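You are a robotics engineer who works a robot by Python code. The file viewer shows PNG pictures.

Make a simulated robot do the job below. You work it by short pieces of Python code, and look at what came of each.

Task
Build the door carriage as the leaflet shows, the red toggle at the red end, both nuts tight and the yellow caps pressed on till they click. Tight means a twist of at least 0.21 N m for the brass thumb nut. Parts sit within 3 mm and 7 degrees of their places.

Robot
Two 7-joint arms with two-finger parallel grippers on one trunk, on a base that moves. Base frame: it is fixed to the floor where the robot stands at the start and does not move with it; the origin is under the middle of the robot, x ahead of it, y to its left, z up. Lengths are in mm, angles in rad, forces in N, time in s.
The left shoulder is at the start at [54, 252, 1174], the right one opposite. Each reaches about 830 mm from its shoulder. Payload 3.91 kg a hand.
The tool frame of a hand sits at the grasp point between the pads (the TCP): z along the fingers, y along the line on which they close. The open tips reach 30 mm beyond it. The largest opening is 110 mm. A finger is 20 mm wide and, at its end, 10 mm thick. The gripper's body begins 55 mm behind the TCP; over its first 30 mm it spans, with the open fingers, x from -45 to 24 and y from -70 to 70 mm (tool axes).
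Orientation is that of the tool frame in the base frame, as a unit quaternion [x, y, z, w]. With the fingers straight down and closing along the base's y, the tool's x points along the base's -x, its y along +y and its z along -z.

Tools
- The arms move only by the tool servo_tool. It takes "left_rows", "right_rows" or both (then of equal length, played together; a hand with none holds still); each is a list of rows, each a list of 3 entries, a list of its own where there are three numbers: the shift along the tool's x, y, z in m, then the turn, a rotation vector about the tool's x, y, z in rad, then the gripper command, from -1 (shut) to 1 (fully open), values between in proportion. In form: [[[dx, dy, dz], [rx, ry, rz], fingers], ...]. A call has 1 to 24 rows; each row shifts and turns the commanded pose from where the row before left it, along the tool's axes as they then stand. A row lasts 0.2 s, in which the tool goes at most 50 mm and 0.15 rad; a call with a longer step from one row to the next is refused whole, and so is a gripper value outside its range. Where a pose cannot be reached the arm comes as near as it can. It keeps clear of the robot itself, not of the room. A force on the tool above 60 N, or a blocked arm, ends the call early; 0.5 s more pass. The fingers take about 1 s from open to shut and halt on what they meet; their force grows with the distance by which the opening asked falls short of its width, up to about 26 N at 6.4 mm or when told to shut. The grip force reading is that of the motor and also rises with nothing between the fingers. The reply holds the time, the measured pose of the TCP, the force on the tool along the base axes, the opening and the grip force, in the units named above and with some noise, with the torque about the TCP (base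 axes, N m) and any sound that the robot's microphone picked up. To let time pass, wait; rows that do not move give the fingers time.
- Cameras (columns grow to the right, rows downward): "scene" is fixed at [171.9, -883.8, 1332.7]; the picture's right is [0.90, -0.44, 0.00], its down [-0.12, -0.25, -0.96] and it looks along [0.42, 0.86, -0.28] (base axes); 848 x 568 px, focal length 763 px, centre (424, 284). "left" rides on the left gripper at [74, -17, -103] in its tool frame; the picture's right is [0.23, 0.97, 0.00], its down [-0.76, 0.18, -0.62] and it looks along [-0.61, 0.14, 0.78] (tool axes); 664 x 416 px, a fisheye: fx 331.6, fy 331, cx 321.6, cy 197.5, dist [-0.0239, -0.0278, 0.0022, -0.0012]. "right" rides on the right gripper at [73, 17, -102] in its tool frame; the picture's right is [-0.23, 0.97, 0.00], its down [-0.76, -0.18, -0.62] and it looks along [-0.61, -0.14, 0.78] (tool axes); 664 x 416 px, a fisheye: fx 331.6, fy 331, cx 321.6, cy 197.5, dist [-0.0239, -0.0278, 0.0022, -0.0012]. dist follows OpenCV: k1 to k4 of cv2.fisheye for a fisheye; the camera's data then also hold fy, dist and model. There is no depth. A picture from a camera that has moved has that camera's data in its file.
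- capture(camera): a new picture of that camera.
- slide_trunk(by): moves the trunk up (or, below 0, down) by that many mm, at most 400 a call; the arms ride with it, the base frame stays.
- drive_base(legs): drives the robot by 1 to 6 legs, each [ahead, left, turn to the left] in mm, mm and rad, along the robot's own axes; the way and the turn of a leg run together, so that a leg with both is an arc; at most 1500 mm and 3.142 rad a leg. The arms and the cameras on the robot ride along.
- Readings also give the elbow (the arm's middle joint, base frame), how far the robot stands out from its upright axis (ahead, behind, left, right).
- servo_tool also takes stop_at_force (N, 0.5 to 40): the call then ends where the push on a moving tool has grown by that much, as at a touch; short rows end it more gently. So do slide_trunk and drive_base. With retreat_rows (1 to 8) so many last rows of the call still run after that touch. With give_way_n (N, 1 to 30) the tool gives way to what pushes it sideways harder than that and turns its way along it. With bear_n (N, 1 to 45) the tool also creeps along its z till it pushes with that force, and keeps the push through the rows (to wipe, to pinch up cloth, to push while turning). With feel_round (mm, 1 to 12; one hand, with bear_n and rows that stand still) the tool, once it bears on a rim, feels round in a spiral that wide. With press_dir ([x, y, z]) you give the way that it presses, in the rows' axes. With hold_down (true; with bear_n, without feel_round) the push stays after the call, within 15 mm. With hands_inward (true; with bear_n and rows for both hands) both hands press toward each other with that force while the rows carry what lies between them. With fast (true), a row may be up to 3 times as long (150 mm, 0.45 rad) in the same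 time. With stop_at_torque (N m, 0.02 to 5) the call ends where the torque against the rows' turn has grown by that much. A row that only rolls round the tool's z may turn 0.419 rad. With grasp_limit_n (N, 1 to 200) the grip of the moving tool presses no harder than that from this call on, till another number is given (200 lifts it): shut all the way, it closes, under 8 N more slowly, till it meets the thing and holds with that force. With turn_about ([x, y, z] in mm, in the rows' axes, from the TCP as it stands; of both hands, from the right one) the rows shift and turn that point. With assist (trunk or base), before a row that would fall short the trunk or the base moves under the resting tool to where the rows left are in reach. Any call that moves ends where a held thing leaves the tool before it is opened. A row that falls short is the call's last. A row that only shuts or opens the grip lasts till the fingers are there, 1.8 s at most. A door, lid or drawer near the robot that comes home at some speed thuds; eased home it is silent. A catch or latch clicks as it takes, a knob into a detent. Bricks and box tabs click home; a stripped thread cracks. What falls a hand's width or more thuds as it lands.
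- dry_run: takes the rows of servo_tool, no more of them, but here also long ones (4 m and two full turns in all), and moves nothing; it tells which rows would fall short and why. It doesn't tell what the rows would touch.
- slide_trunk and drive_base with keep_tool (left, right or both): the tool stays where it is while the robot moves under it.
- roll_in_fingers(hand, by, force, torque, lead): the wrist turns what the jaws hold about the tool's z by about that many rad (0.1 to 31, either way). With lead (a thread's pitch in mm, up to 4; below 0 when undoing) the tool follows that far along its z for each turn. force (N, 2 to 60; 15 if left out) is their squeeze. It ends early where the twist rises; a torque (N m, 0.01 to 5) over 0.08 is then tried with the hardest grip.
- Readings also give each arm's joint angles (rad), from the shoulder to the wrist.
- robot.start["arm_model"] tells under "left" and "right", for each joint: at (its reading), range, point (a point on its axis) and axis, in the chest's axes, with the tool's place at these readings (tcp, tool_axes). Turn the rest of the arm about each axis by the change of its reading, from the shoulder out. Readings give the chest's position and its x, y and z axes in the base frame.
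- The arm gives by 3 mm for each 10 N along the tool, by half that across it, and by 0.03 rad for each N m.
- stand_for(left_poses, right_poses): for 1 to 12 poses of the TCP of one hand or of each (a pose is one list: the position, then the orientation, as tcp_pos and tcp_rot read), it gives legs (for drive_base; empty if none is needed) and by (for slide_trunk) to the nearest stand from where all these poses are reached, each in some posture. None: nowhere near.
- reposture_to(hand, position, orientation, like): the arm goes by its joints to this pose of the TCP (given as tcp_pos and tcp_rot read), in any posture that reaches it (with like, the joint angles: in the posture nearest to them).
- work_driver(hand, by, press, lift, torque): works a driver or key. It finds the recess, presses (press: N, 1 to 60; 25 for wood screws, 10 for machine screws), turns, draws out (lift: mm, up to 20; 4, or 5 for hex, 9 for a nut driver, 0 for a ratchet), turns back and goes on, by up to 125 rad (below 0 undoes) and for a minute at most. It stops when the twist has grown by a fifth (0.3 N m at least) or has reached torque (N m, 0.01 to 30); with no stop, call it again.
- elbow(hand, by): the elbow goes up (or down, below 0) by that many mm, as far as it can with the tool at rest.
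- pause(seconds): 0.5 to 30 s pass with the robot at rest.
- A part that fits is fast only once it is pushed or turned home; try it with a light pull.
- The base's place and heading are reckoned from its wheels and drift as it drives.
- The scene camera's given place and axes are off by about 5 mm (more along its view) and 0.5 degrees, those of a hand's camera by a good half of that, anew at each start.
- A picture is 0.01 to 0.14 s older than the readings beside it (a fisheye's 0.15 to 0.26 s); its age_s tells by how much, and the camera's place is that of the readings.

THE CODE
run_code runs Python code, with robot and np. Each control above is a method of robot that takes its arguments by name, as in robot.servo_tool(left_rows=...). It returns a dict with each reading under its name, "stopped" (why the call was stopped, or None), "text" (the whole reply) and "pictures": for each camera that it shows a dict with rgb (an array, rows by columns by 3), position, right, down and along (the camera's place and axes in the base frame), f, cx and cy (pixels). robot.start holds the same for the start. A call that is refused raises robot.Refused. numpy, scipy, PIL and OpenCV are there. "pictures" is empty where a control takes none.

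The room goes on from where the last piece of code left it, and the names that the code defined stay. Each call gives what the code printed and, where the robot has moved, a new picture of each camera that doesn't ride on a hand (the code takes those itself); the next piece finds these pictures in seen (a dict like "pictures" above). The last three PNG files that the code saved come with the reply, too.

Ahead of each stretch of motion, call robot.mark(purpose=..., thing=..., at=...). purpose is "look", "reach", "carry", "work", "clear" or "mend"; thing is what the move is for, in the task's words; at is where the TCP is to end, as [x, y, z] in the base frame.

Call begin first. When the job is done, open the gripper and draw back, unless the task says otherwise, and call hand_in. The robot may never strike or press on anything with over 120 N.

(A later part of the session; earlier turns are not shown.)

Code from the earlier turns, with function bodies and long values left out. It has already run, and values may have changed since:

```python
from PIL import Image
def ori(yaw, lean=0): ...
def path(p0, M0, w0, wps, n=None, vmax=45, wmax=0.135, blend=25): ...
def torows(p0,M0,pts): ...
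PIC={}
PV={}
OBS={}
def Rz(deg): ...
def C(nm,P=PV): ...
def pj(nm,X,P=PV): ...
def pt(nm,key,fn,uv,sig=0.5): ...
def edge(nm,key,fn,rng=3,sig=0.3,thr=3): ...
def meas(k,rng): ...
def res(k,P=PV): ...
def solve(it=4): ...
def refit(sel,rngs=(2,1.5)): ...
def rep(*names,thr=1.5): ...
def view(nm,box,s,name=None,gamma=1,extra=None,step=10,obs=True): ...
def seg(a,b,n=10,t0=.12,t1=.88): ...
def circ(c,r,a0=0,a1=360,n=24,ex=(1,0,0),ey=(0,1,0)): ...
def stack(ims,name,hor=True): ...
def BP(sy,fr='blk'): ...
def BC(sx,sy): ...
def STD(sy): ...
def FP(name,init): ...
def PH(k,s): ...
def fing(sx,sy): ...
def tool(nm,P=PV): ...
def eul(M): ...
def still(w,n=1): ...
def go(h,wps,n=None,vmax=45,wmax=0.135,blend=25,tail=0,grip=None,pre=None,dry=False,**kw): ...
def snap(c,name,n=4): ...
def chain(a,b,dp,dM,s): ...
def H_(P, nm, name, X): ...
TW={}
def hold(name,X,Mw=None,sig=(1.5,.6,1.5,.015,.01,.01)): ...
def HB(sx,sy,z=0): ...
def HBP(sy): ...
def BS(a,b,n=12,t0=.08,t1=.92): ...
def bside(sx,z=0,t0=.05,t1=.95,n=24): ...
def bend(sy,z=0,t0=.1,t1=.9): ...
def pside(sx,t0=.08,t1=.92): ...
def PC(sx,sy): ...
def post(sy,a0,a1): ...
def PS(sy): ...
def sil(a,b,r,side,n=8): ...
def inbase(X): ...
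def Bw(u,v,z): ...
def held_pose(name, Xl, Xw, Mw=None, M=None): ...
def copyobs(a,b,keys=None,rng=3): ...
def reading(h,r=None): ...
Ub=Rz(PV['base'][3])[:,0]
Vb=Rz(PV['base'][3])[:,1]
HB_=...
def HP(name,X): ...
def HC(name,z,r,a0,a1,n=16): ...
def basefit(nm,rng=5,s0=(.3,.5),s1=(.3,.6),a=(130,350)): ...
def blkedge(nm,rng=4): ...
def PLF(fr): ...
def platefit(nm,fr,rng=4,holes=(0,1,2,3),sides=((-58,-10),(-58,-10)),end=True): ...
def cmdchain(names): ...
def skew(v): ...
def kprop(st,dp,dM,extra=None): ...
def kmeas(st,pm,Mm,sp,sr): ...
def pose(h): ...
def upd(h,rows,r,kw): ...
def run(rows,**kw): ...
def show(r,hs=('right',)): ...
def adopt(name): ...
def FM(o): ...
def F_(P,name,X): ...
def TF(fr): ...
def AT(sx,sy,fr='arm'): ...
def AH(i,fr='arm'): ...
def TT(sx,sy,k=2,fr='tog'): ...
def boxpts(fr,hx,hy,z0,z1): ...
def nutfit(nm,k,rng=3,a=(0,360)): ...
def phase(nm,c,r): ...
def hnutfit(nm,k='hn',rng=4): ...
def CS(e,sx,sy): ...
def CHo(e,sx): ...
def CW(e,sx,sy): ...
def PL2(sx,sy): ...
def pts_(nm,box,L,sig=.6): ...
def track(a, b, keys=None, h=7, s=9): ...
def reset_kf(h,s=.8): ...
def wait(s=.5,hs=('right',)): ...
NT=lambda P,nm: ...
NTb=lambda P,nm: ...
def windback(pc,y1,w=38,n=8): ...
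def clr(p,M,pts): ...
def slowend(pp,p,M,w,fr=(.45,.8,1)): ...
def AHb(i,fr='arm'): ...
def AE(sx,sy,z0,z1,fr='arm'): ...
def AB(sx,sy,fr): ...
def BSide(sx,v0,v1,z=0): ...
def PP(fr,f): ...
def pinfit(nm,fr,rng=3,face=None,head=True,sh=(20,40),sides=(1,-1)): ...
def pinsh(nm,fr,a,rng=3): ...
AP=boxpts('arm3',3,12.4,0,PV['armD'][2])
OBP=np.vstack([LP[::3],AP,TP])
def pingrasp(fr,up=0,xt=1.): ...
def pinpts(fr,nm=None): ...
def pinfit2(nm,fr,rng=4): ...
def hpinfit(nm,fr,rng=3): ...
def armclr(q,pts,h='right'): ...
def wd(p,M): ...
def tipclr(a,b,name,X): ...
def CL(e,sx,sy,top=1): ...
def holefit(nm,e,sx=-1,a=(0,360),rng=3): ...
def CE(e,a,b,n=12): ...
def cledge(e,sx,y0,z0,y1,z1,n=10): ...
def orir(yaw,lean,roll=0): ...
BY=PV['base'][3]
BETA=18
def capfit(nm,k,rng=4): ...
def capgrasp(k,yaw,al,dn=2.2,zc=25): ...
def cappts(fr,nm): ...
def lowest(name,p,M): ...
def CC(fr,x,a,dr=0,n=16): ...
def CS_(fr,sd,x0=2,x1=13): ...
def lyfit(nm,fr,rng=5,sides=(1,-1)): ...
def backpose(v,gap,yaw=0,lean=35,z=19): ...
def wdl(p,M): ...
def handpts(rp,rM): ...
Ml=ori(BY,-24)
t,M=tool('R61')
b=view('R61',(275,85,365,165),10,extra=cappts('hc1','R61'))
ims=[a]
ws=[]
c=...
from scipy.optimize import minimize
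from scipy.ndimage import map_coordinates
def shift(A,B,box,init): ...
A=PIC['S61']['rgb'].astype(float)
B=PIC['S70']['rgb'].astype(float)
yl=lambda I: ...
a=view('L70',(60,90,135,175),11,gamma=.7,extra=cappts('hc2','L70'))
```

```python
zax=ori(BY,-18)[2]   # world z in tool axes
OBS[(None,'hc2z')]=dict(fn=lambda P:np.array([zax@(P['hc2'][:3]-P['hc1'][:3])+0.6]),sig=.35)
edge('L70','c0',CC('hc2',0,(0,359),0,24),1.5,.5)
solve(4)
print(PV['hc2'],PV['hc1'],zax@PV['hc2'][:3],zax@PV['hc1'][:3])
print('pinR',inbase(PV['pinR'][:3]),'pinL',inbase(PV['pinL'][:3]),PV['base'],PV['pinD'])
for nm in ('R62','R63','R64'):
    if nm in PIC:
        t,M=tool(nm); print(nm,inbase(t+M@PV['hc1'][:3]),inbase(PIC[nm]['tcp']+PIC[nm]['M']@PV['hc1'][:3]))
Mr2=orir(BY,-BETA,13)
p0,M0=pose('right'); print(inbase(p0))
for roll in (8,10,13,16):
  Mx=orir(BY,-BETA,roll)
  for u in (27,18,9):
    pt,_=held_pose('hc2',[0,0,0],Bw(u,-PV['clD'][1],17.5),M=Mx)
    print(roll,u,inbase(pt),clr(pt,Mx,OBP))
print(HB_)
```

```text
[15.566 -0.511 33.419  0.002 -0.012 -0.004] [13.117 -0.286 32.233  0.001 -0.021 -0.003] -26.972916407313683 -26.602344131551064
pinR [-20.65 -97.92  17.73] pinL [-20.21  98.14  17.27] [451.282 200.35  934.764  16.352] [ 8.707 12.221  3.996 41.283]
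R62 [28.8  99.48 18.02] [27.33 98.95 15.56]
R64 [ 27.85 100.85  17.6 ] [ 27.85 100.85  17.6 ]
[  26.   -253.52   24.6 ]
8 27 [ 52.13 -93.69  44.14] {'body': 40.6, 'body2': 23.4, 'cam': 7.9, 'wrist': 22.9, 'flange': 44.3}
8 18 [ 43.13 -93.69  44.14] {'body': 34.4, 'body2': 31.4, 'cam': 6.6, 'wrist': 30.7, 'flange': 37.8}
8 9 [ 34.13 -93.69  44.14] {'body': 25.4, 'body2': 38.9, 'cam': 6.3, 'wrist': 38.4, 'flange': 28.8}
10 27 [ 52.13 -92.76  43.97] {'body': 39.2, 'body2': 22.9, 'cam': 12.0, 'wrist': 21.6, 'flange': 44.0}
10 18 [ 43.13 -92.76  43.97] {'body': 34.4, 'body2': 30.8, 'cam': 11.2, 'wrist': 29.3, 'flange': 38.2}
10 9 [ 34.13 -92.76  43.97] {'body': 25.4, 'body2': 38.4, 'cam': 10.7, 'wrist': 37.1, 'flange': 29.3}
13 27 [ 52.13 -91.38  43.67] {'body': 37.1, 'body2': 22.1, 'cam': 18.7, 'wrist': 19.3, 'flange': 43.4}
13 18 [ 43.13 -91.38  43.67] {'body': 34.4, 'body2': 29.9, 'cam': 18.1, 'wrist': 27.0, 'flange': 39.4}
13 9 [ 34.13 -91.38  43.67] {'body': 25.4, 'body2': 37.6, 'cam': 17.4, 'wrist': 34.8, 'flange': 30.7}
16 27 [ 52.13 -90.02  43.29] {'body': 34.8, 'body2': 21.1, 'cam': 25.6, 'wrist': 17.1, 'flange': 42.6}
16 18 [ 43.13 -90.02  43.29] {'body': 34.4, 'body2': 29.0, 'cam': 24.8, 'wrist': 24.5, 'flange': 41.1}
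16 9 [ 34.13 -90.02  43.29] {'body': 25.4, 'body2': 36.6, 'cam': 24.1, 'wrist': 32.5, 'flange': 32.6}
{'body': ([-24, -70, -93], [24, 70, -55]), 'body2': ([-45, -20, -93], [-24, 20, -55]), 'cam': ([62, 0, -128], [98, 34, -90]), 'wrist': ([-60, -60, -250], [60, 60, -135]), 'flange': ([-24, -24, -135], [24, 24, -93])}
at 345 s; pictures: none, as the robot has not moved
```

```python
pt,_=held_pose('hc2',[0,0,0],Bw(27,-PV['clD'][1],17.3),M=Mr2)
p0,M0=pose('right')
wps=[(Bw(30,-245,62),M0,0),(Bw(50,-175,95),orir(BY,-BETA,5),0),(Bw(53,-105,90),Mr2,0),(pt+[0,0,9],Mr2,0)]
pp=path(p0,M0,0,wps,vmax=36,blend=22); pp=slowend(pp,pt,Mr2,0,(.65,1))
for a,b,w in pp:
    fin=np.array([[x,y,z] for x in(-10,10,16) for y in(-24,0,24) for z in(-50,-20,0,20,40)])@b.T+a
    print(inbase(a).round(0),clr(a,b,OBP),'fing',round(float(np.linalg.norm(fin[:,None]-OBP[None],axis=2).min()),1))
rows=torows(p0,M0,pp)+still(0,1)
print(robot.dry_run(right_rows=rows)['text'])
```

```text
[  27. -251.   35.] {'body': 61.6, 'body2': 41.3, 'cam': 107.2, 'wrist': 43.5, 'flange': 61.3} fing 60.3
[  32. -238.   62.] {'body': 61.8, 'body2': 50.9, 'cam': 94.5, 'wrist': 53.3, 'flange': 70.8} fing 64.9
[  40. -209.   79.] {'body': 41.4, 'body2': 51.9, 'cam': 69.2, 'wrist': 53.6, 'flange': 72.0} fing 65.8
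[  48. -178.   91.] {'body': 39.4, 'body2': 51.1, 'cam': 51.9, 'wrist': 51.8, 'flange': 71.5} fing 50.3
[  51. -144.   93.] {'body': 42.6, 'body2': 48.4, 'cam': 45.1, 'wrist': 47.7, 'flange': 61.8} fing 25.9
[  53. -112.   87.] {'body': 43.8, 'body2': 43.6, 'cam': 41.5, 'wrist': 41.2, 'flange': 57.4} fing 22.3
[ 52. -95.  63.] {'body': 43.7, 'body2': 31.5, 'cam': 24.8, 'wrist': 28.7, 'flange': 48.9} fing 21.9
[ 52. -91.  52.] {'body': 41.4, 'body2': 26.5, 'cam': 21.1, 'wrist': 23.7, 'flange': 47.9} fing 21.7
[ 52. -91.  47.] {'body': 38.5, 'body2': 23.7, 'cam': 19.1, 'wrist': 20.9, 'flange': 44.8} fing 21.9
[ 52. -91.  43.] {'body': 37.0, 'body2': 22.0, 'cam': 18.7, 'wrist': 19.2, 'flange': 43.4} fing 22.4
every row is in reach
at 345 s; pictures: scene
```

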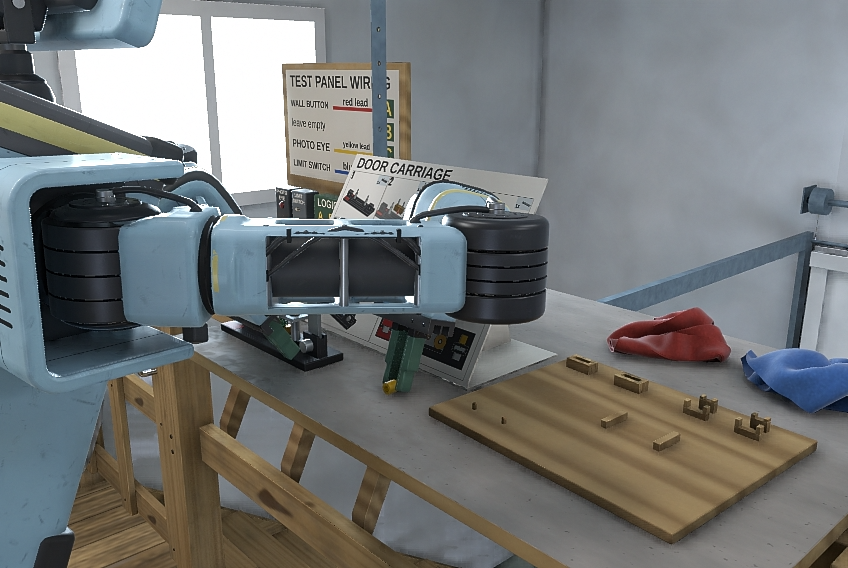

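```python
robot.mark(purpose='carry',thing='second yellow cap',at=pt.tolist())
r=run({'right':rows})
snap('right','R71'); snap('left','L71'); snap('scene','S71'); TW['L71']='R71'; TW['S71']='R71'
print(r['right_width'], armclr(r['right_joint angles'],AP))
view('R71',(0,0,664,416),2,gamma=.7,extra=cappts('hc2','R71')+list(pinpts('pinR','R71')),step=50).save('a.png')
view('L71',(0,0,664,416),2,gamma=.7,extra=cappts('hc2','L71')+list(pinpts('pinR','L71')),step=50).save('b.png')
```

```text
t 347.6 [] [89.4, 29.3, 1180.9] [58.1, 17.0, 0.392]
  right [528.2, 127.9, 976.3] [ 11.96 -17.59 -13.86] F [-0.2, -0.6, -0.7] M [-0.01, -0.02, 0.04] w 14.7 g 26.0 q [2.04, 0.25, -1.73, 1.39, 1.89, -1.76, 1.28]
   reading-cmd (uvz) [ 1.5 -0.9 -0.8] [-4.  0. -3.]
14.7 {'fore2': 48, 'fore1': 75, 'elbow': 172, 'ez': 1190}
at 348 s; pictures: scene, a.png, b.png
```

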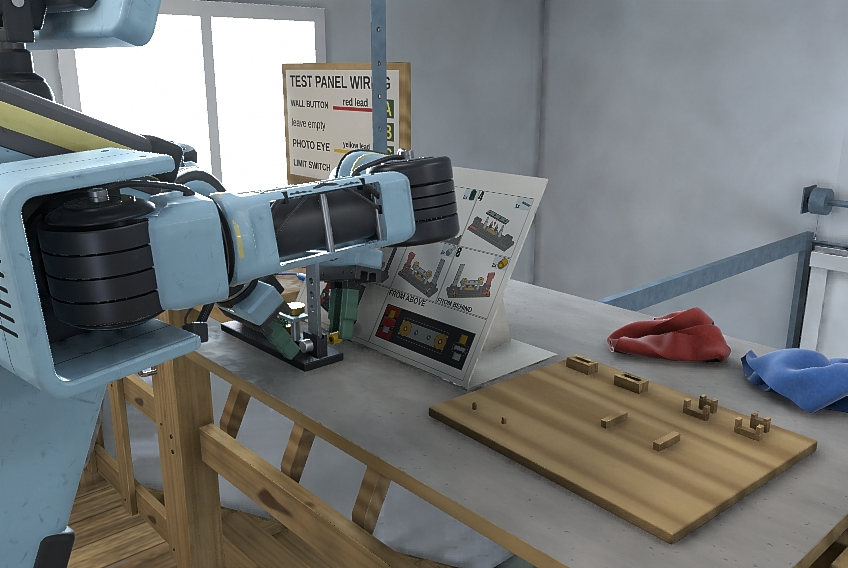

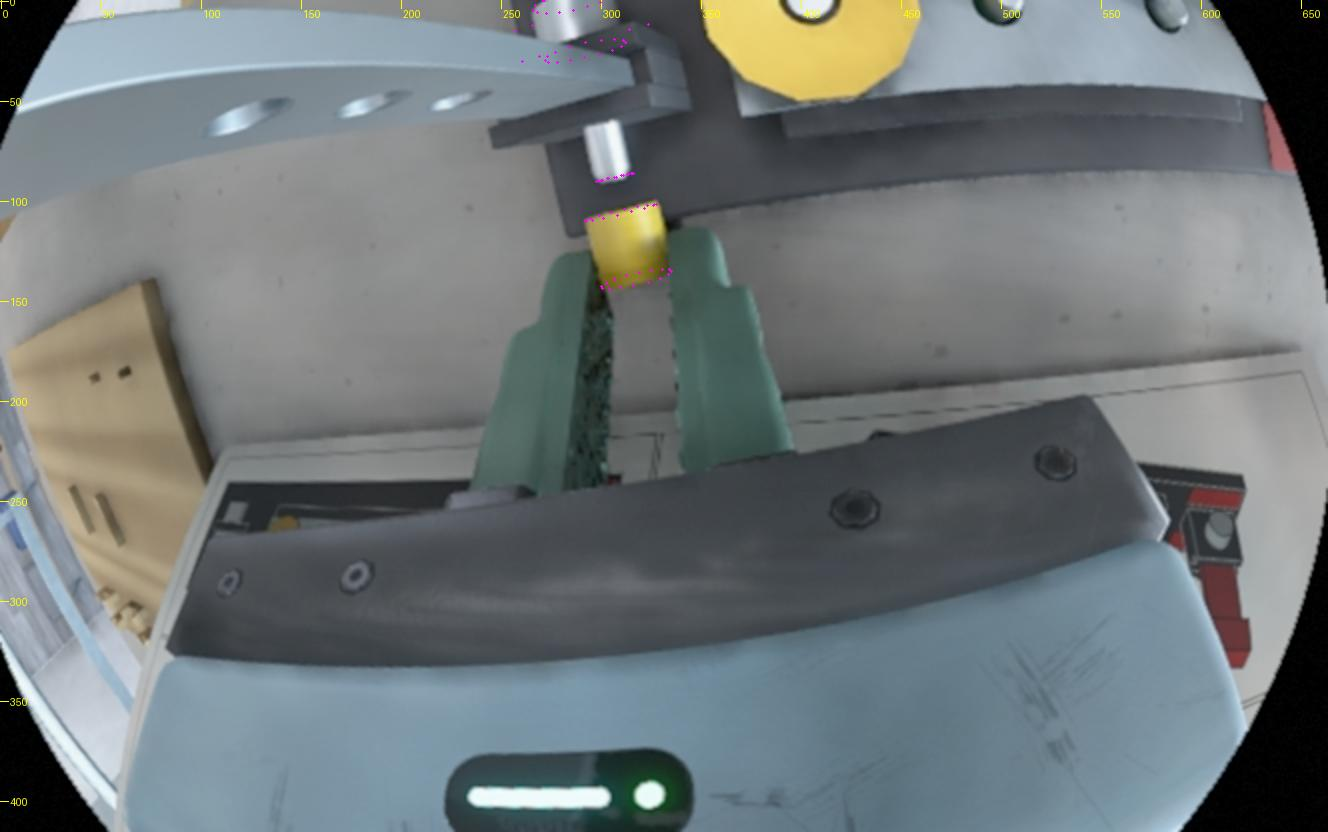

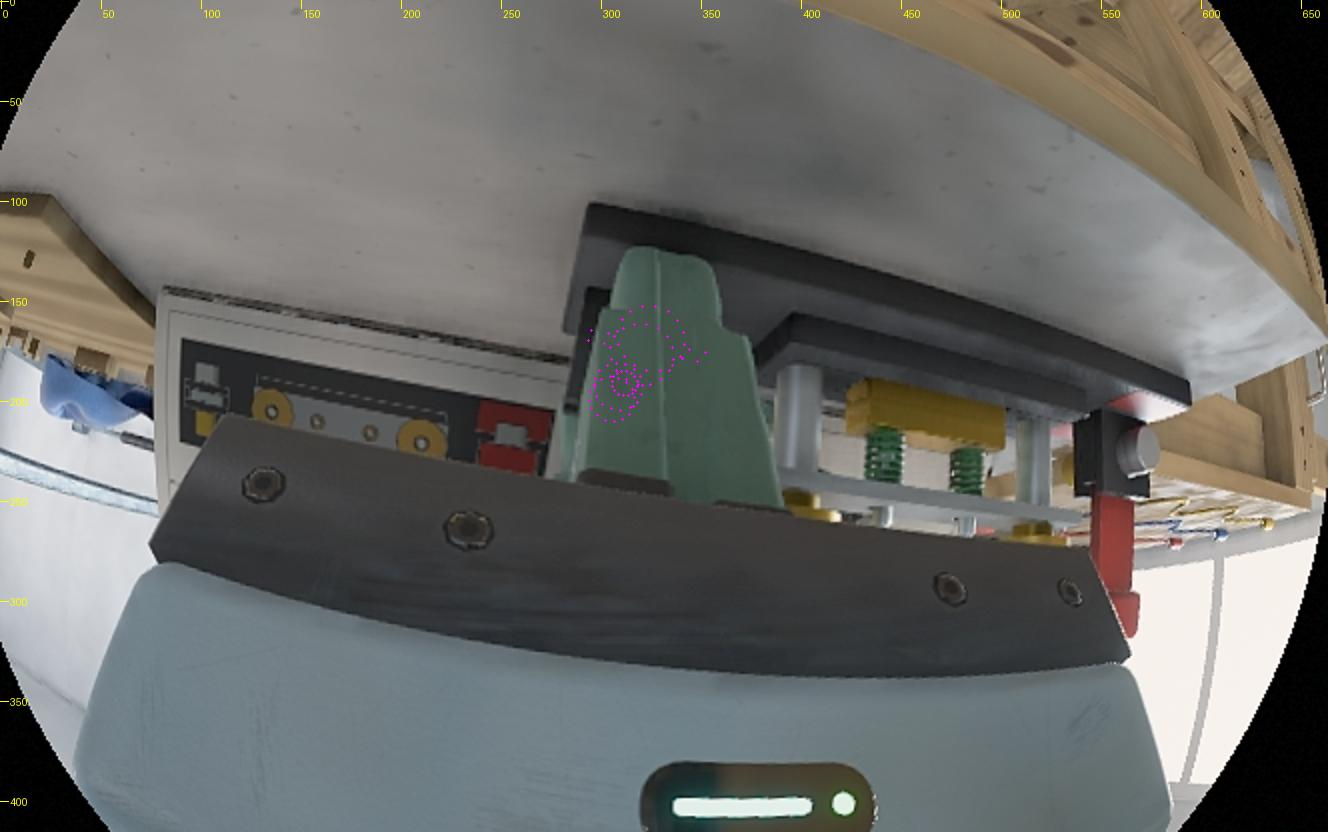

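```python
print([k for k in OBS if k[0]=='R62'])
a=view('S71',(292,315,362,370),14,gamma=.7); b=view('S71',(292,315,362,370),14,gamma=.7,extra=cappts('hc2','S71')+list(pinpts('pinR','S71')))
stack([a,b],'a.png')
view('R71',(230,0,410,150),8,gamma=.6,extra=cappts('hc2','R71')+list(pinpts('pinR','R71'))).save('b.png')
```

```text
[('R62', 'm755_286'), ('R62', 'm331_379'), ('R62', 'm352_399'), ('R62', 'm78_531'), ('R62', 'pinLs1'), ('R62', 'pinLs-1'), ('R62', 'tip'), ('R62', 'sb'), ('R62', 'cs-1'), ('R62', 'c0'), ('R62', 'c1')]
at 348 s; pictures: a.png, b.png
```

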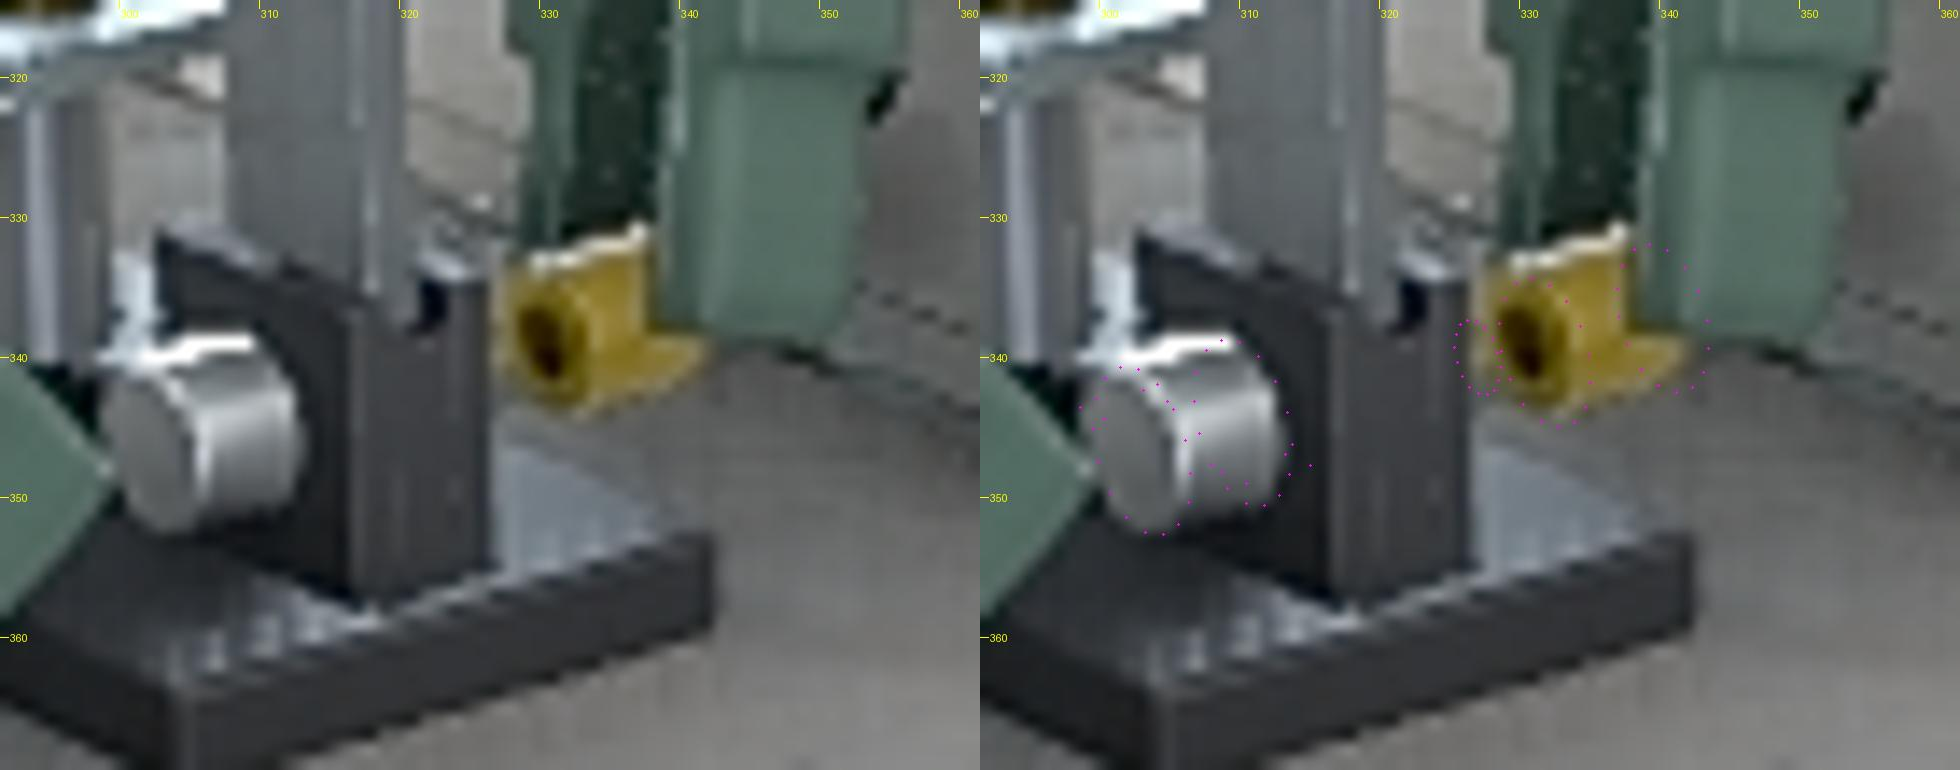

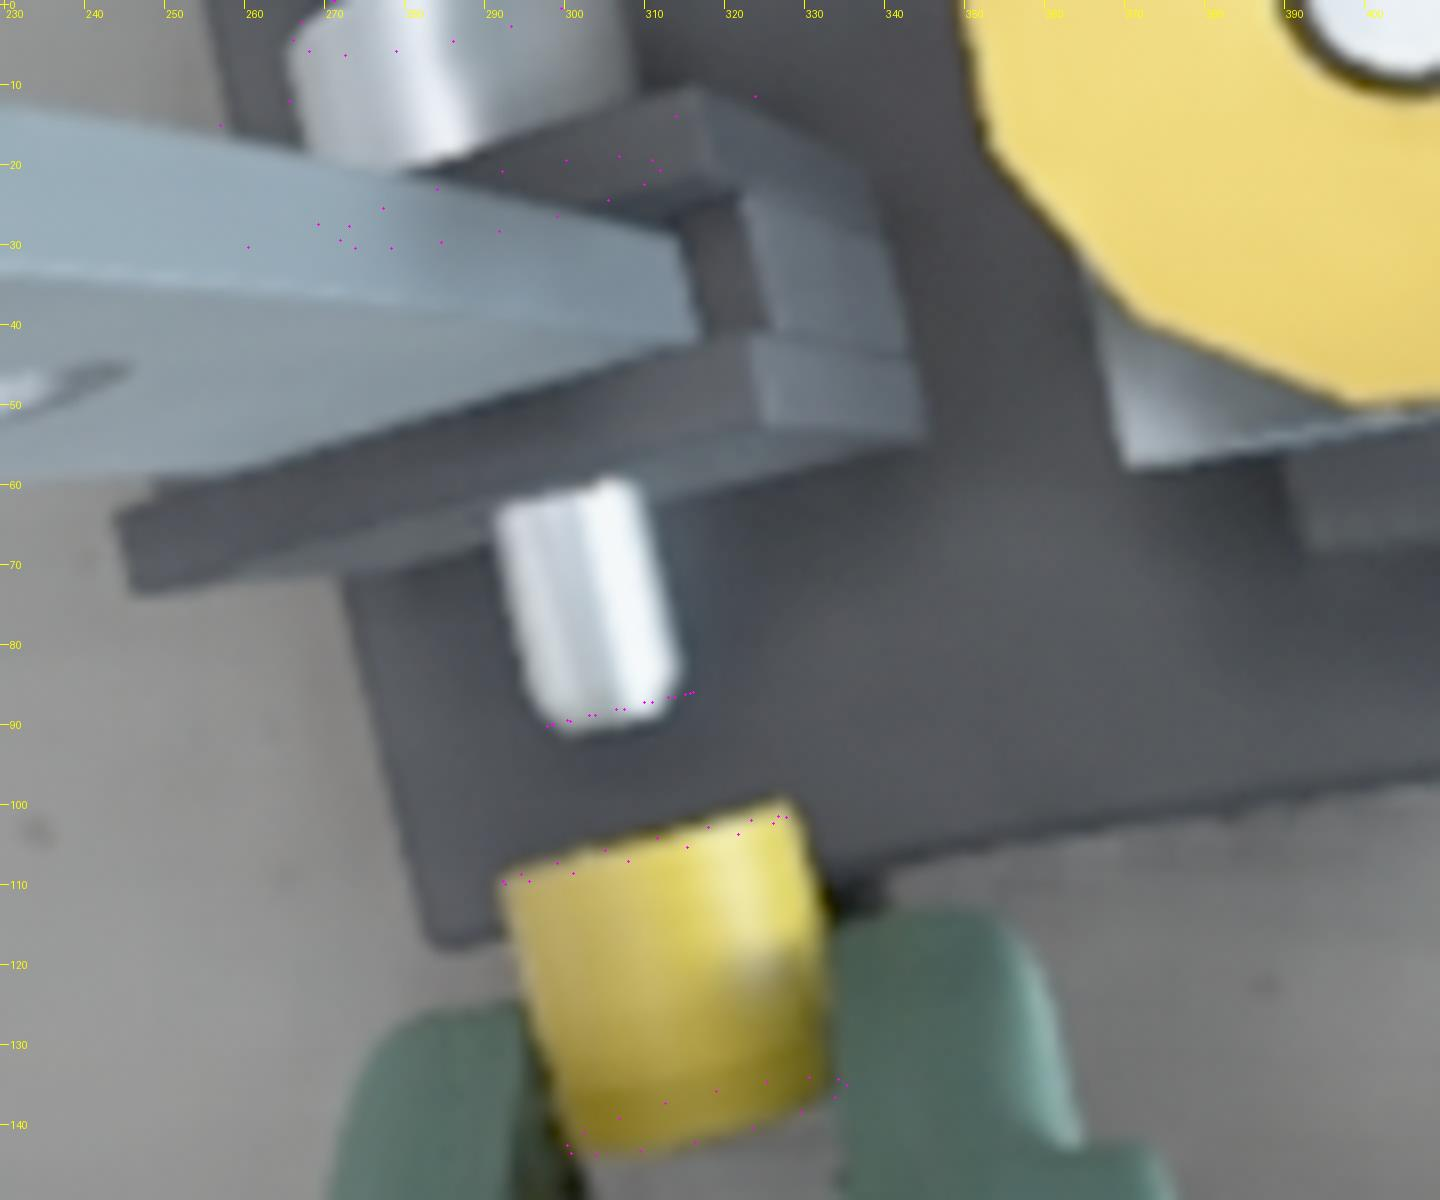

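```python
pts_('R71',((230,0),8),[(CL(-1,1,-1),(135,596)),(CL(-1,1,1),(765,428)),(CL(-1,-1,1),(692,84)),(CL(-1,1,1,0),(930,438)),(BC(1,-1),(430,955)),(PL2(1,-1),(1127,470))])
solve(3)
pinfit('R71','pinR',3,None,False,(31,39)); lyfit('R71','hc2',2,(-1,)); edge('R71','sb',BSide(1,-60,70),3,.4)
pts_('S71',((292,315),14),[(lambda P,nm:H_(P,nm,'hc2',[0,0,0]),(541,342)),(lambda P,nm:F_(P,'pinR',[0,0,0]),(157,449))],sig=.3)
refit(lambda k:k[0]=='R71')
t,M=tool('R71'); c=inbase(H_(PV,'R71','hc2',[0,0,0])); c2=inbase(H_(PV,'R71','hc2',[15,0,0]))
print('cap mouth',c,'rear',c2,'pin tip',inbase(F_(PV,'pinR',[PV['pinD'][3],0,0])),'head',inbase(PV['pinR'][:3]))
tl,Ml=tool('L71'); print('left tip',inbase(tl+Ml@[-10,0,31.5]))
a=view('S71',(292,315,362,370),14,gamma=.7,extra=cappts('hc2','S71')+list(pinpts('pinR','S71'))+[np.array([tl+Ml@[-10,y,31.5] for y in np.linspace(-10,10,9)])])
b=view('R71',(235,0,385,150),6,gamma=.6,extra=cappts('hc2','R71')+list(pinpts('pinR','R71')))
stack([a,b],'a.png'); adopt('R71')
```

```text
Traceback (most recent call last):
  File "code121", line 1, in <module>
    pts_('R71',((230,0),8),[(CL(-1,1,-1),(135,596)),(CL(-1,1,1),(765,428)),(CL(-1,-1,1),(692,84)),(CL(-1,1,1,0),(930,438)),(BC(1,-1),(430,955)),(PL2(1,-1),(1127,470))])
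    ~~~~^^^^^^^^^^^^^^^^^^^^^^^^^^^^^^^^^^^^^^^^^^^^^^^^^^^^^^^^^^^^^^^^^^^^^^^^^^^^^^^^^^^^^^^^^^^^^^^^^^^^^^^^^^^^^^^^^^^^^^^^^^^^^^^^^^^^^^^^^^^^^^^^^^^^^^^^^^^^^^^^
  File "code48", line 7, in pts_
    for f,a in L: pt(nm,'m%d_%d'%a,f,px(*box,a),sig)
                  ~~^^^^^^^^^^^^^^^^^^^^^^^^^^^^^^^^
TypeError: 'numpy.ndarray' object is not callable
at 348 s; pictures: none, as the robot has not moved
```

```python
ptg=pt
print(OBS[('R62','m755_286')])
```

```text
{'fn': <function CL.<locals>.<lambda> at 0x7fc044914540>, 'uv': array([[340.5,  56.7]]), 'n': None, 'sig': 0.8}
at 348 s; pictures: none, as the robot has not moved
```

```python
def pt(nm,key,fn,uv,sig=.6): OBS[(nm,key)]=dict(fn=fn,uv=np.array([uv],float),n=None,sig=sig)
pts_('R71',((230,0),8),[(CL(-1,1,-1),(135,596)),(CL(-1,1,1),(765,428)),(CL(-1,-1,1),(692,84)),(CL(-1,1,1,0),(930,438)),(BC(1,-1),(430,955)),(PL2(1,-1),(1127,470))])
solve(3)
pinfit('R71','pinR',3,None,False,(31,39)); lyfit('R71','hc2',2,(-1,)); edge('R71','sb',BSide(1,-60,70),3,.4)
pts_('S71',((292,315),14),[(lambda P,nm:H_(P,nm,'hc2',[0,0,0]),(541,342)),(lambda P,nm:F_(P,'pinR',[0,0,0]),(157,449))],sig=.3)
refit(lambda k:k[0]=='R71')
t,M=tool('R71'); c=inbase(H_(PV,'R71','hc2',[0,0,0])); c2=inbase(H_(PV,'R71','hc2',[15,0,0]))
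print('cap mouth',c,'rear',c2,'pin tip',inbase(F_(PV,'pinR',[PV['pinD'][3],0,0])),'head',inbase(PV['pinR'][:3]))
tl,Ml=tool('L71'); print('left tip',inbase(tl+Ml@[-10,0,31.5]))
a=view('S71',(292,315,362,370),14,gamma=.7,extra=cappts('hc2','S71')+list(pinpts('pinR','S71'))+[np.array([tl+Ml@[-10,y,31.5] for y in np.linspace(-10,10,9)])])
b=view('R71',(235,0,385,150),6,gamma=.6,extra=cappts('hc2','R71')+list(pinpts('pinR','R71')))
stack([a,b],'a.png'); adopt('R71')
```

```text
cap mouth [ 28.37 -97.55  16.86] rear [ 43.37 -97.37  17.  ] pin tip [ 20.91 -97.4   17.15] head [-20.38 -97.61  17.15]
left tip [-30.73 -99.78  18.92]
est [528.25 128.12 977.76] [ 12.05 -17.64 -13.96] actual-cmd (uvz) [ 1.28  0.38 -0.27]
at 348 s; pictures: a.png
```

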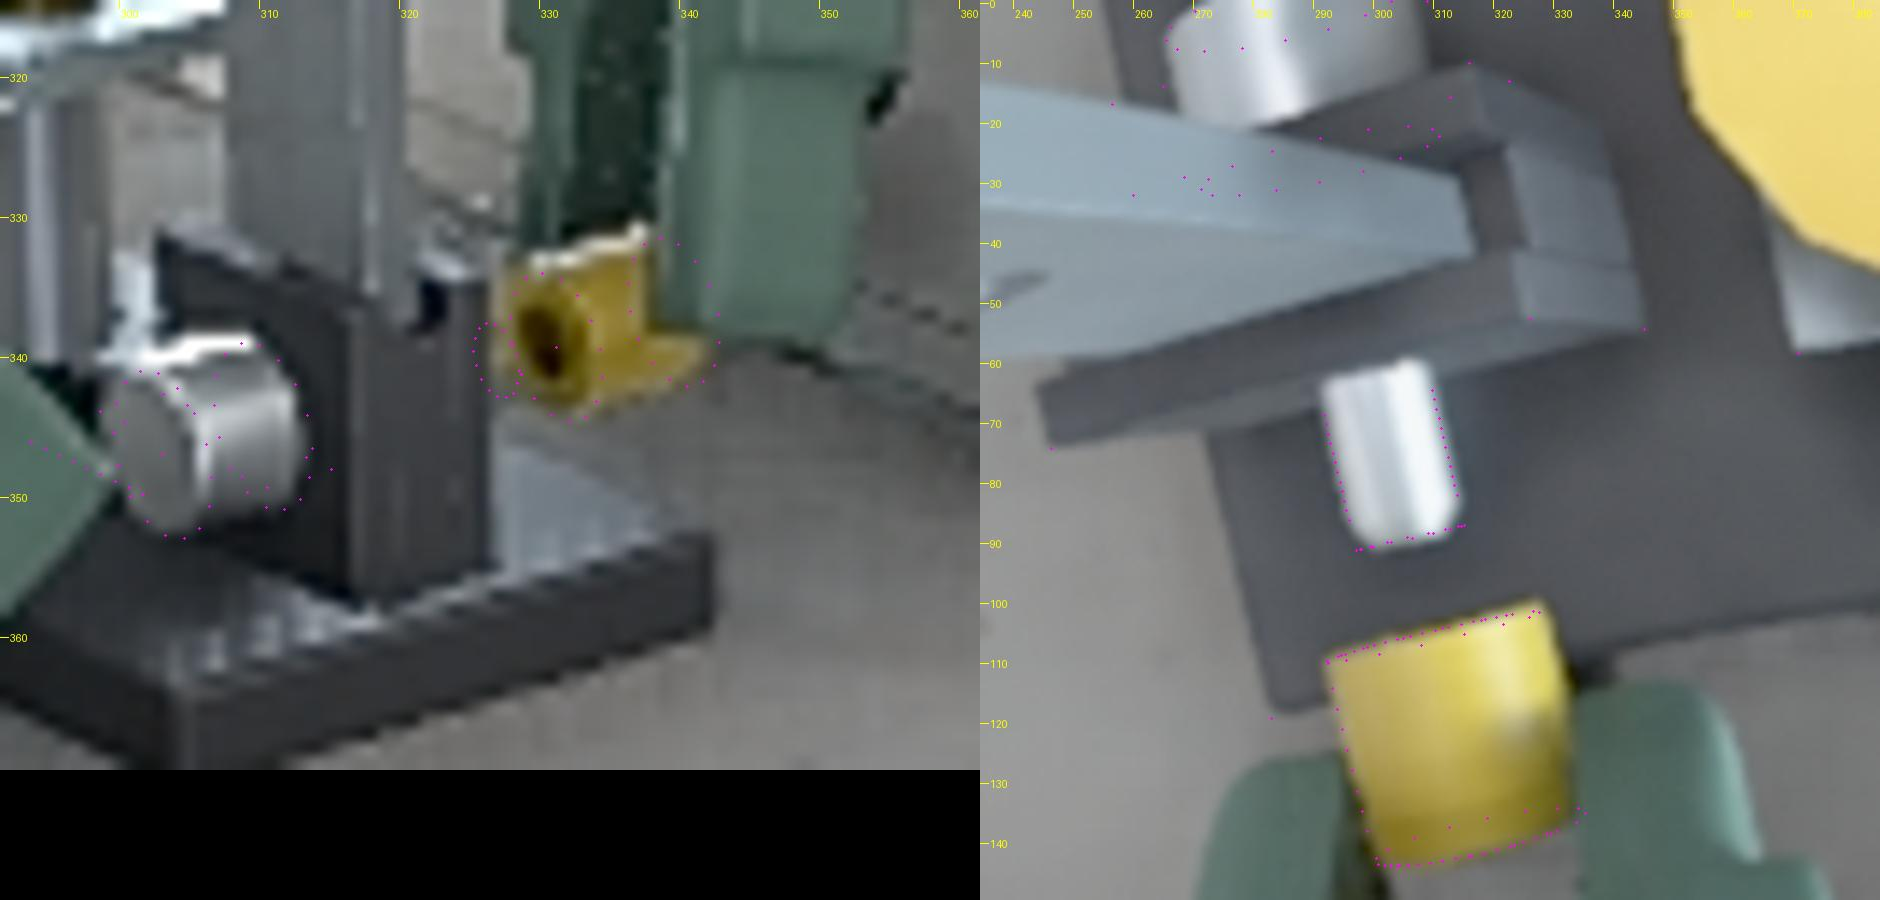

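```python
pl,Ml=pose('left')
ds=[4,7.5,9.5,11,12.5,14]
pts=[(pl+Ub*d+Vb*min(1.8,d*.3)+[0,0,-min(.7,d*.1)],Ml,0) for d in ds]
pts.append((pts[-1][0]+Ub*2,Ml,0))
robot.mark(purpose='work',thing='clevis pin head (backing it for the cap)',at=(pl+Ub*11).tolist())
r=run({'left':torows(pl,Ml,pts)},stop_at_force=4,retreat_rows=1)
print(r['stopped']); 
a,b=reading('left'); print(inbase(a+b@[-10,0,31.5]))
snap('right','R72'); snap('scene','S72'); TW['S72']='R72'
a=view('S72',(282,315,352,370),14,gamma=.7); b=view('R72',(235,0,385,150),6,gamma=.6,extra=cappts('hc2','R72')+list(pinpts('pinR','R72')))
stack([a,b],'a.png')
```

```text
t 349.6 ["stopped in row 7 (left hand): the force on the tool changed by as much as was asked; the commanded pose now lies on the row's line, as far along as the tool got"] [89.3, 29.2, 1180.9] [58.2, 17.0, 0.392]
  left [434.2, 92.8, 973.1] [16.4 35.6  0.1] F [-1.3, -0.1, 0.2] M [0.02, 0.0, -0.06] w 0.1 g 20.4 q [1.98, -0.01, -1.72, 2.05, -2.2, 1.68, -1.18]
   reading-cmd (uvz) [-7.  -2.5  0. ] [-1.  5.  1.]
stopped in row 7 (left hand): the force on the tool changed by as much as was asked; the commanded pose now lies on the row's line, as far along as the tool got
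[-19.97 -98.85  18.79]
at 350 s; pictures: scene, a.png
```

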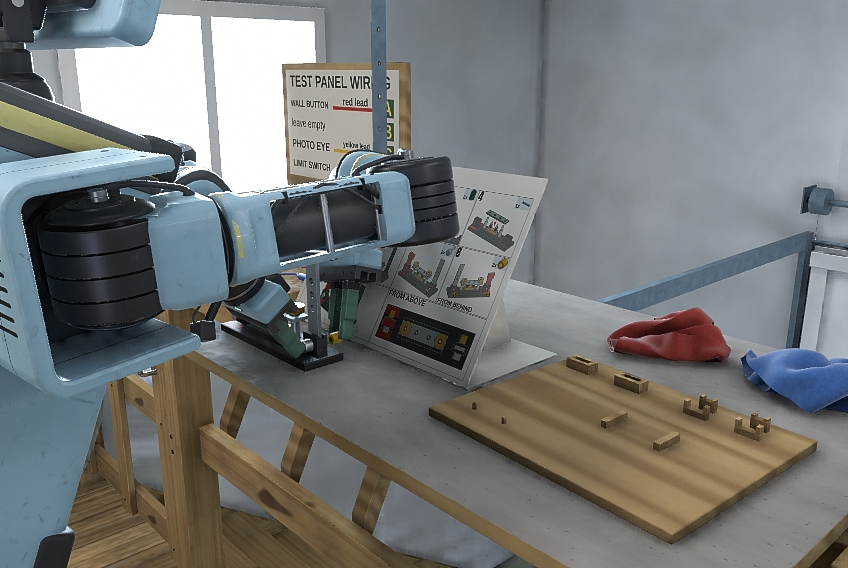

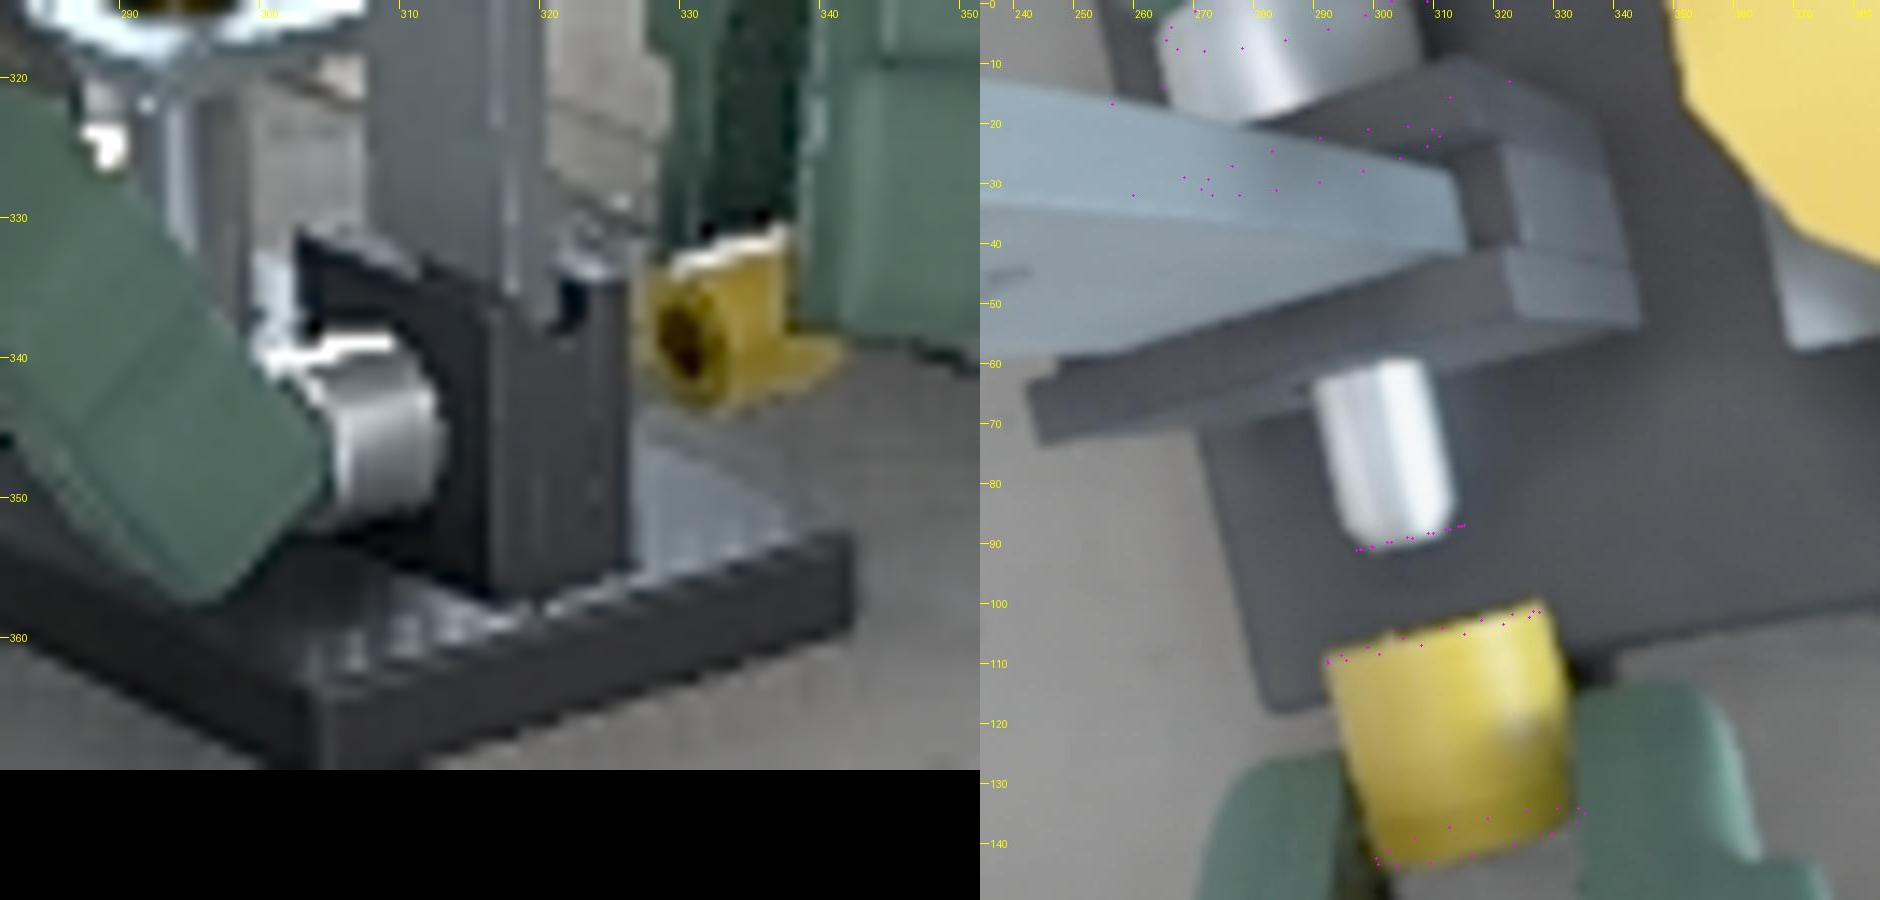

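```python
pr_,Mr_=pose('right'); reset_kf('left'); pl,Ml=pose('left')
ds=[3,6,8.5,11,13.5,15.5,17,18.5,20,21.5,23]
ptsR=[(pr_-Ub*d+min(1,d/6)*(-0.3*Vb+np.array([0,0,.3])),Mr_,0) for d in ds]
ptsL=[(pl+Ub*min(1.0,.34*(i+1)),Ml,0) for i in range(len(ds))]
robot.mark(purpose='work',thing='second yellow cap',at=(pr_-Ub*19).tolist())
r=run({'right':torows(pr_,Mr_,ptsR),'left':torows(pl,Ml,ptsL)},stop_at_force=7)
print(r['text'])
snap('right','R73'); snap('scene','S73'); TW['S73']='R73'
a=view('S73',(282,315,352,370),14,gamma=.7); b=view('R73',(235,10,385,160),6,gamma=.6,extra=cappts('hc2','R73'))
stack([a,b],'a.png')
```

```text
t 352.4 ['heard: snap', "stopped in row 11 (right hand): the force on the tool changed by as much as was asked; the commanded pose now lies on the row's line, as far along as the tool got"] [89.4, 29.2, 1180.9] [58.1, 17.0, 0.392]
  right [510.3, 122.0, 977.8] [ 12.04 -17.54 -13.95] F [1.0, 0.0, 0.0] M [0.01, -0.03, -0.01] w 14.7 g 26.5 q [2.04, 0.28, -1.72, 1.48, 1.89, -1.75, 1.34]
  left [433.4, 92.4, 973.2] [16.27 35.17  0.04] F [-1.1, -0.2, 0.0] M [-0.01, 0.01, -0.01] w 0.1 g 21.0 q [1.98, -0.01, -1.72, 2.05, -2.2, 1.67, -1.18]
   reading-cmd (uvz) [ 5.1 -1.4 -0.2] [-4. -1. -0.]
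   reading-cmd (uvz) [-1.9 -0.3 -0.1] [-3.  7. -3.]
time_s: 352.4
left_tcp_pos: [433.4, 92.4, 973.2]
left_tcp_rot: [-0.135, 0.943, 0.043, 0.299]
left_force: [-1.1, -0.2, 0.0]
left_moment: [-0.01, 0.01, -0.01]
left_width: 0.1
left_grip_force: 21.0
left_joint angles: [1.984, -0.01, -1.719, 2.051, -2.197, 1.674, -1.178]
left_elbow: [326.3, 367.3, 1174.1]
right_tcp_pos: [510.3, 122.0, 977.8]
right_tcp_rot: [-0.121, 0.974, -0.135, -0.138]
right_force: [1.0, 0.0, 0.0]
right_moment: [0.01, -0.03, -0.01]
right_width: 14.7
right_grip_force: 26.5
right_joint angles: [2.039, 0.279, -1.721, 1.48, 1.892, -1.747, 1.344]
right_elbow: [531.2, -130.4, 1190.4]
left joints allow a turn about the tool's z of: [2.094, -4.538]
right joints allow a turn about the tool's z of: [1.745, -4.363]
trunk travel left (down, up): [-433.0, 82.0]
robot x, y, heading: [58.1, 17.0, 0.392]
stands out: [580.0, 280.0, 308.0, 383.0]
chest position: [89.4, 29.2, 1180.9]
chest axes: [[0.8492, 0.3536, -0.3922], [-0.3844, 0.9232, 0.0], [0.3621, 0.1508, 0.9199]]
heard: snap
stopped in row 11 (right hand): the force on the tool changed by as much as was asked; the commanded pose now lies on the row's line, as far along as the tool got
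at 352 s; pictures: scene, a.png
```

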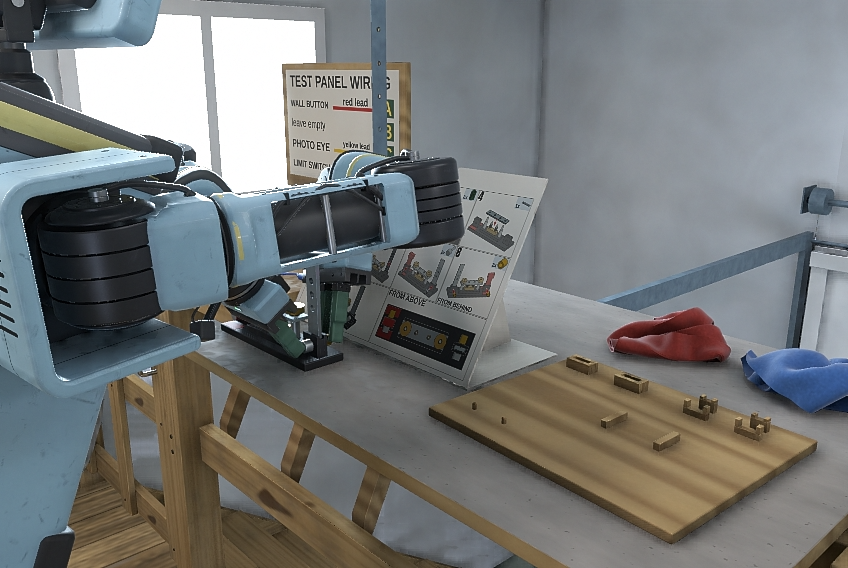

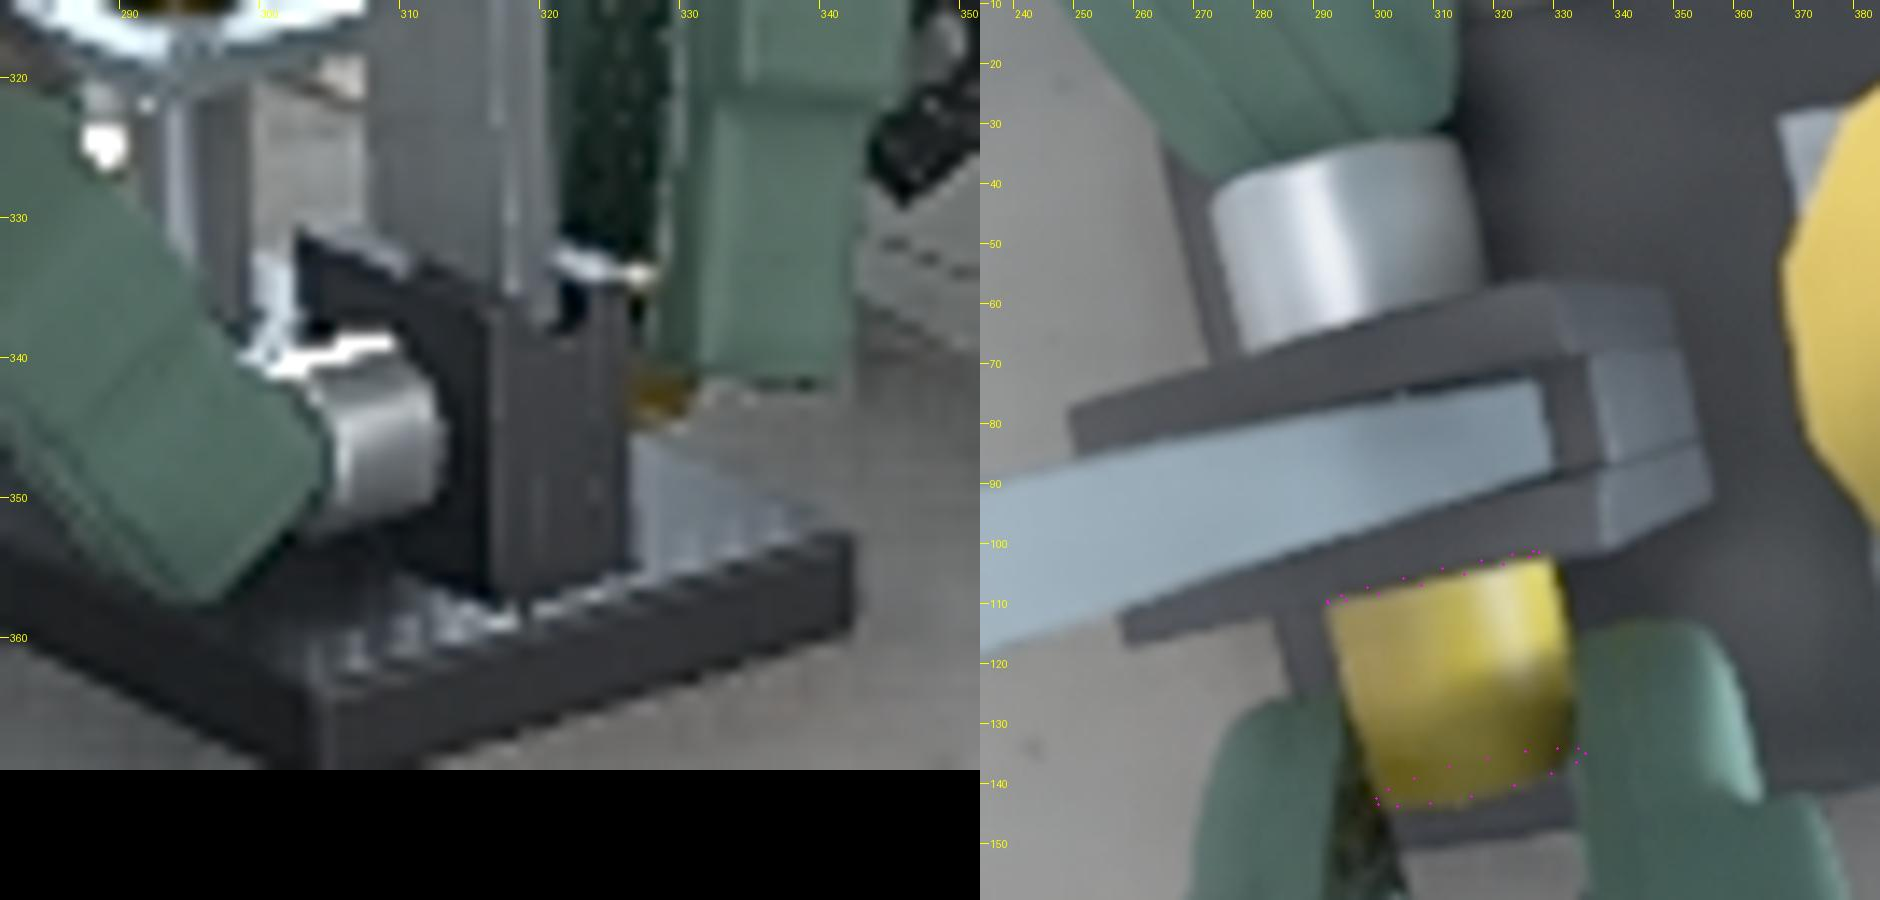

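```python
reset_kf('right'); pr_,Mr_=pose('right')
robot.mark(purpose='work',thing='second yellow cap (light pull check)',at=(pr_+Ub*2).tolist())
r=run({'right':torows(pr_,Mr_,[(pr_+Ub*d,Mr_,0) for d in (1,2,3,4,5,6)])},stop_at_force=3.5)
print(r['stopped'], inbase(reading('right')[0])-inbase(pr_))
snap('right','R74')
b=view('R74',(235,10,385,160),6,gamma=.6,extra=cappts('hc2','R74')); b.save('a.png')
```

```text
t 353.7 ["stopped in row 4 (right hand): the force on the tool changed by as much as was asked; the commanded pose now lies on the row's line, as far along as the tool got"] [89.3, 29.2, 1180.9] [58.1, 17.0, 0.392]
  right [512.3, 122.3, 978.0] [ 12.05 -17.66 -13.91] F [-0.5, -0.5, 0.4] M [-0.02, 0.04, -0.02] w 14.7 g 25.4 q [2.04, 0.28, -1.72, 1.48, 1.89, -1.75, 1.34]
   reading-cmd (uvz) [-3.   0.1  0. ] [0. 2. 0.]
stopped in row 4 (right hand): the force on the tool changed by as much as was asked; the commanded pose now lies on the row's line, as far along as the tool got [0.96 0.1  0.03]
at 354 s; pictures: scene, a.png
```

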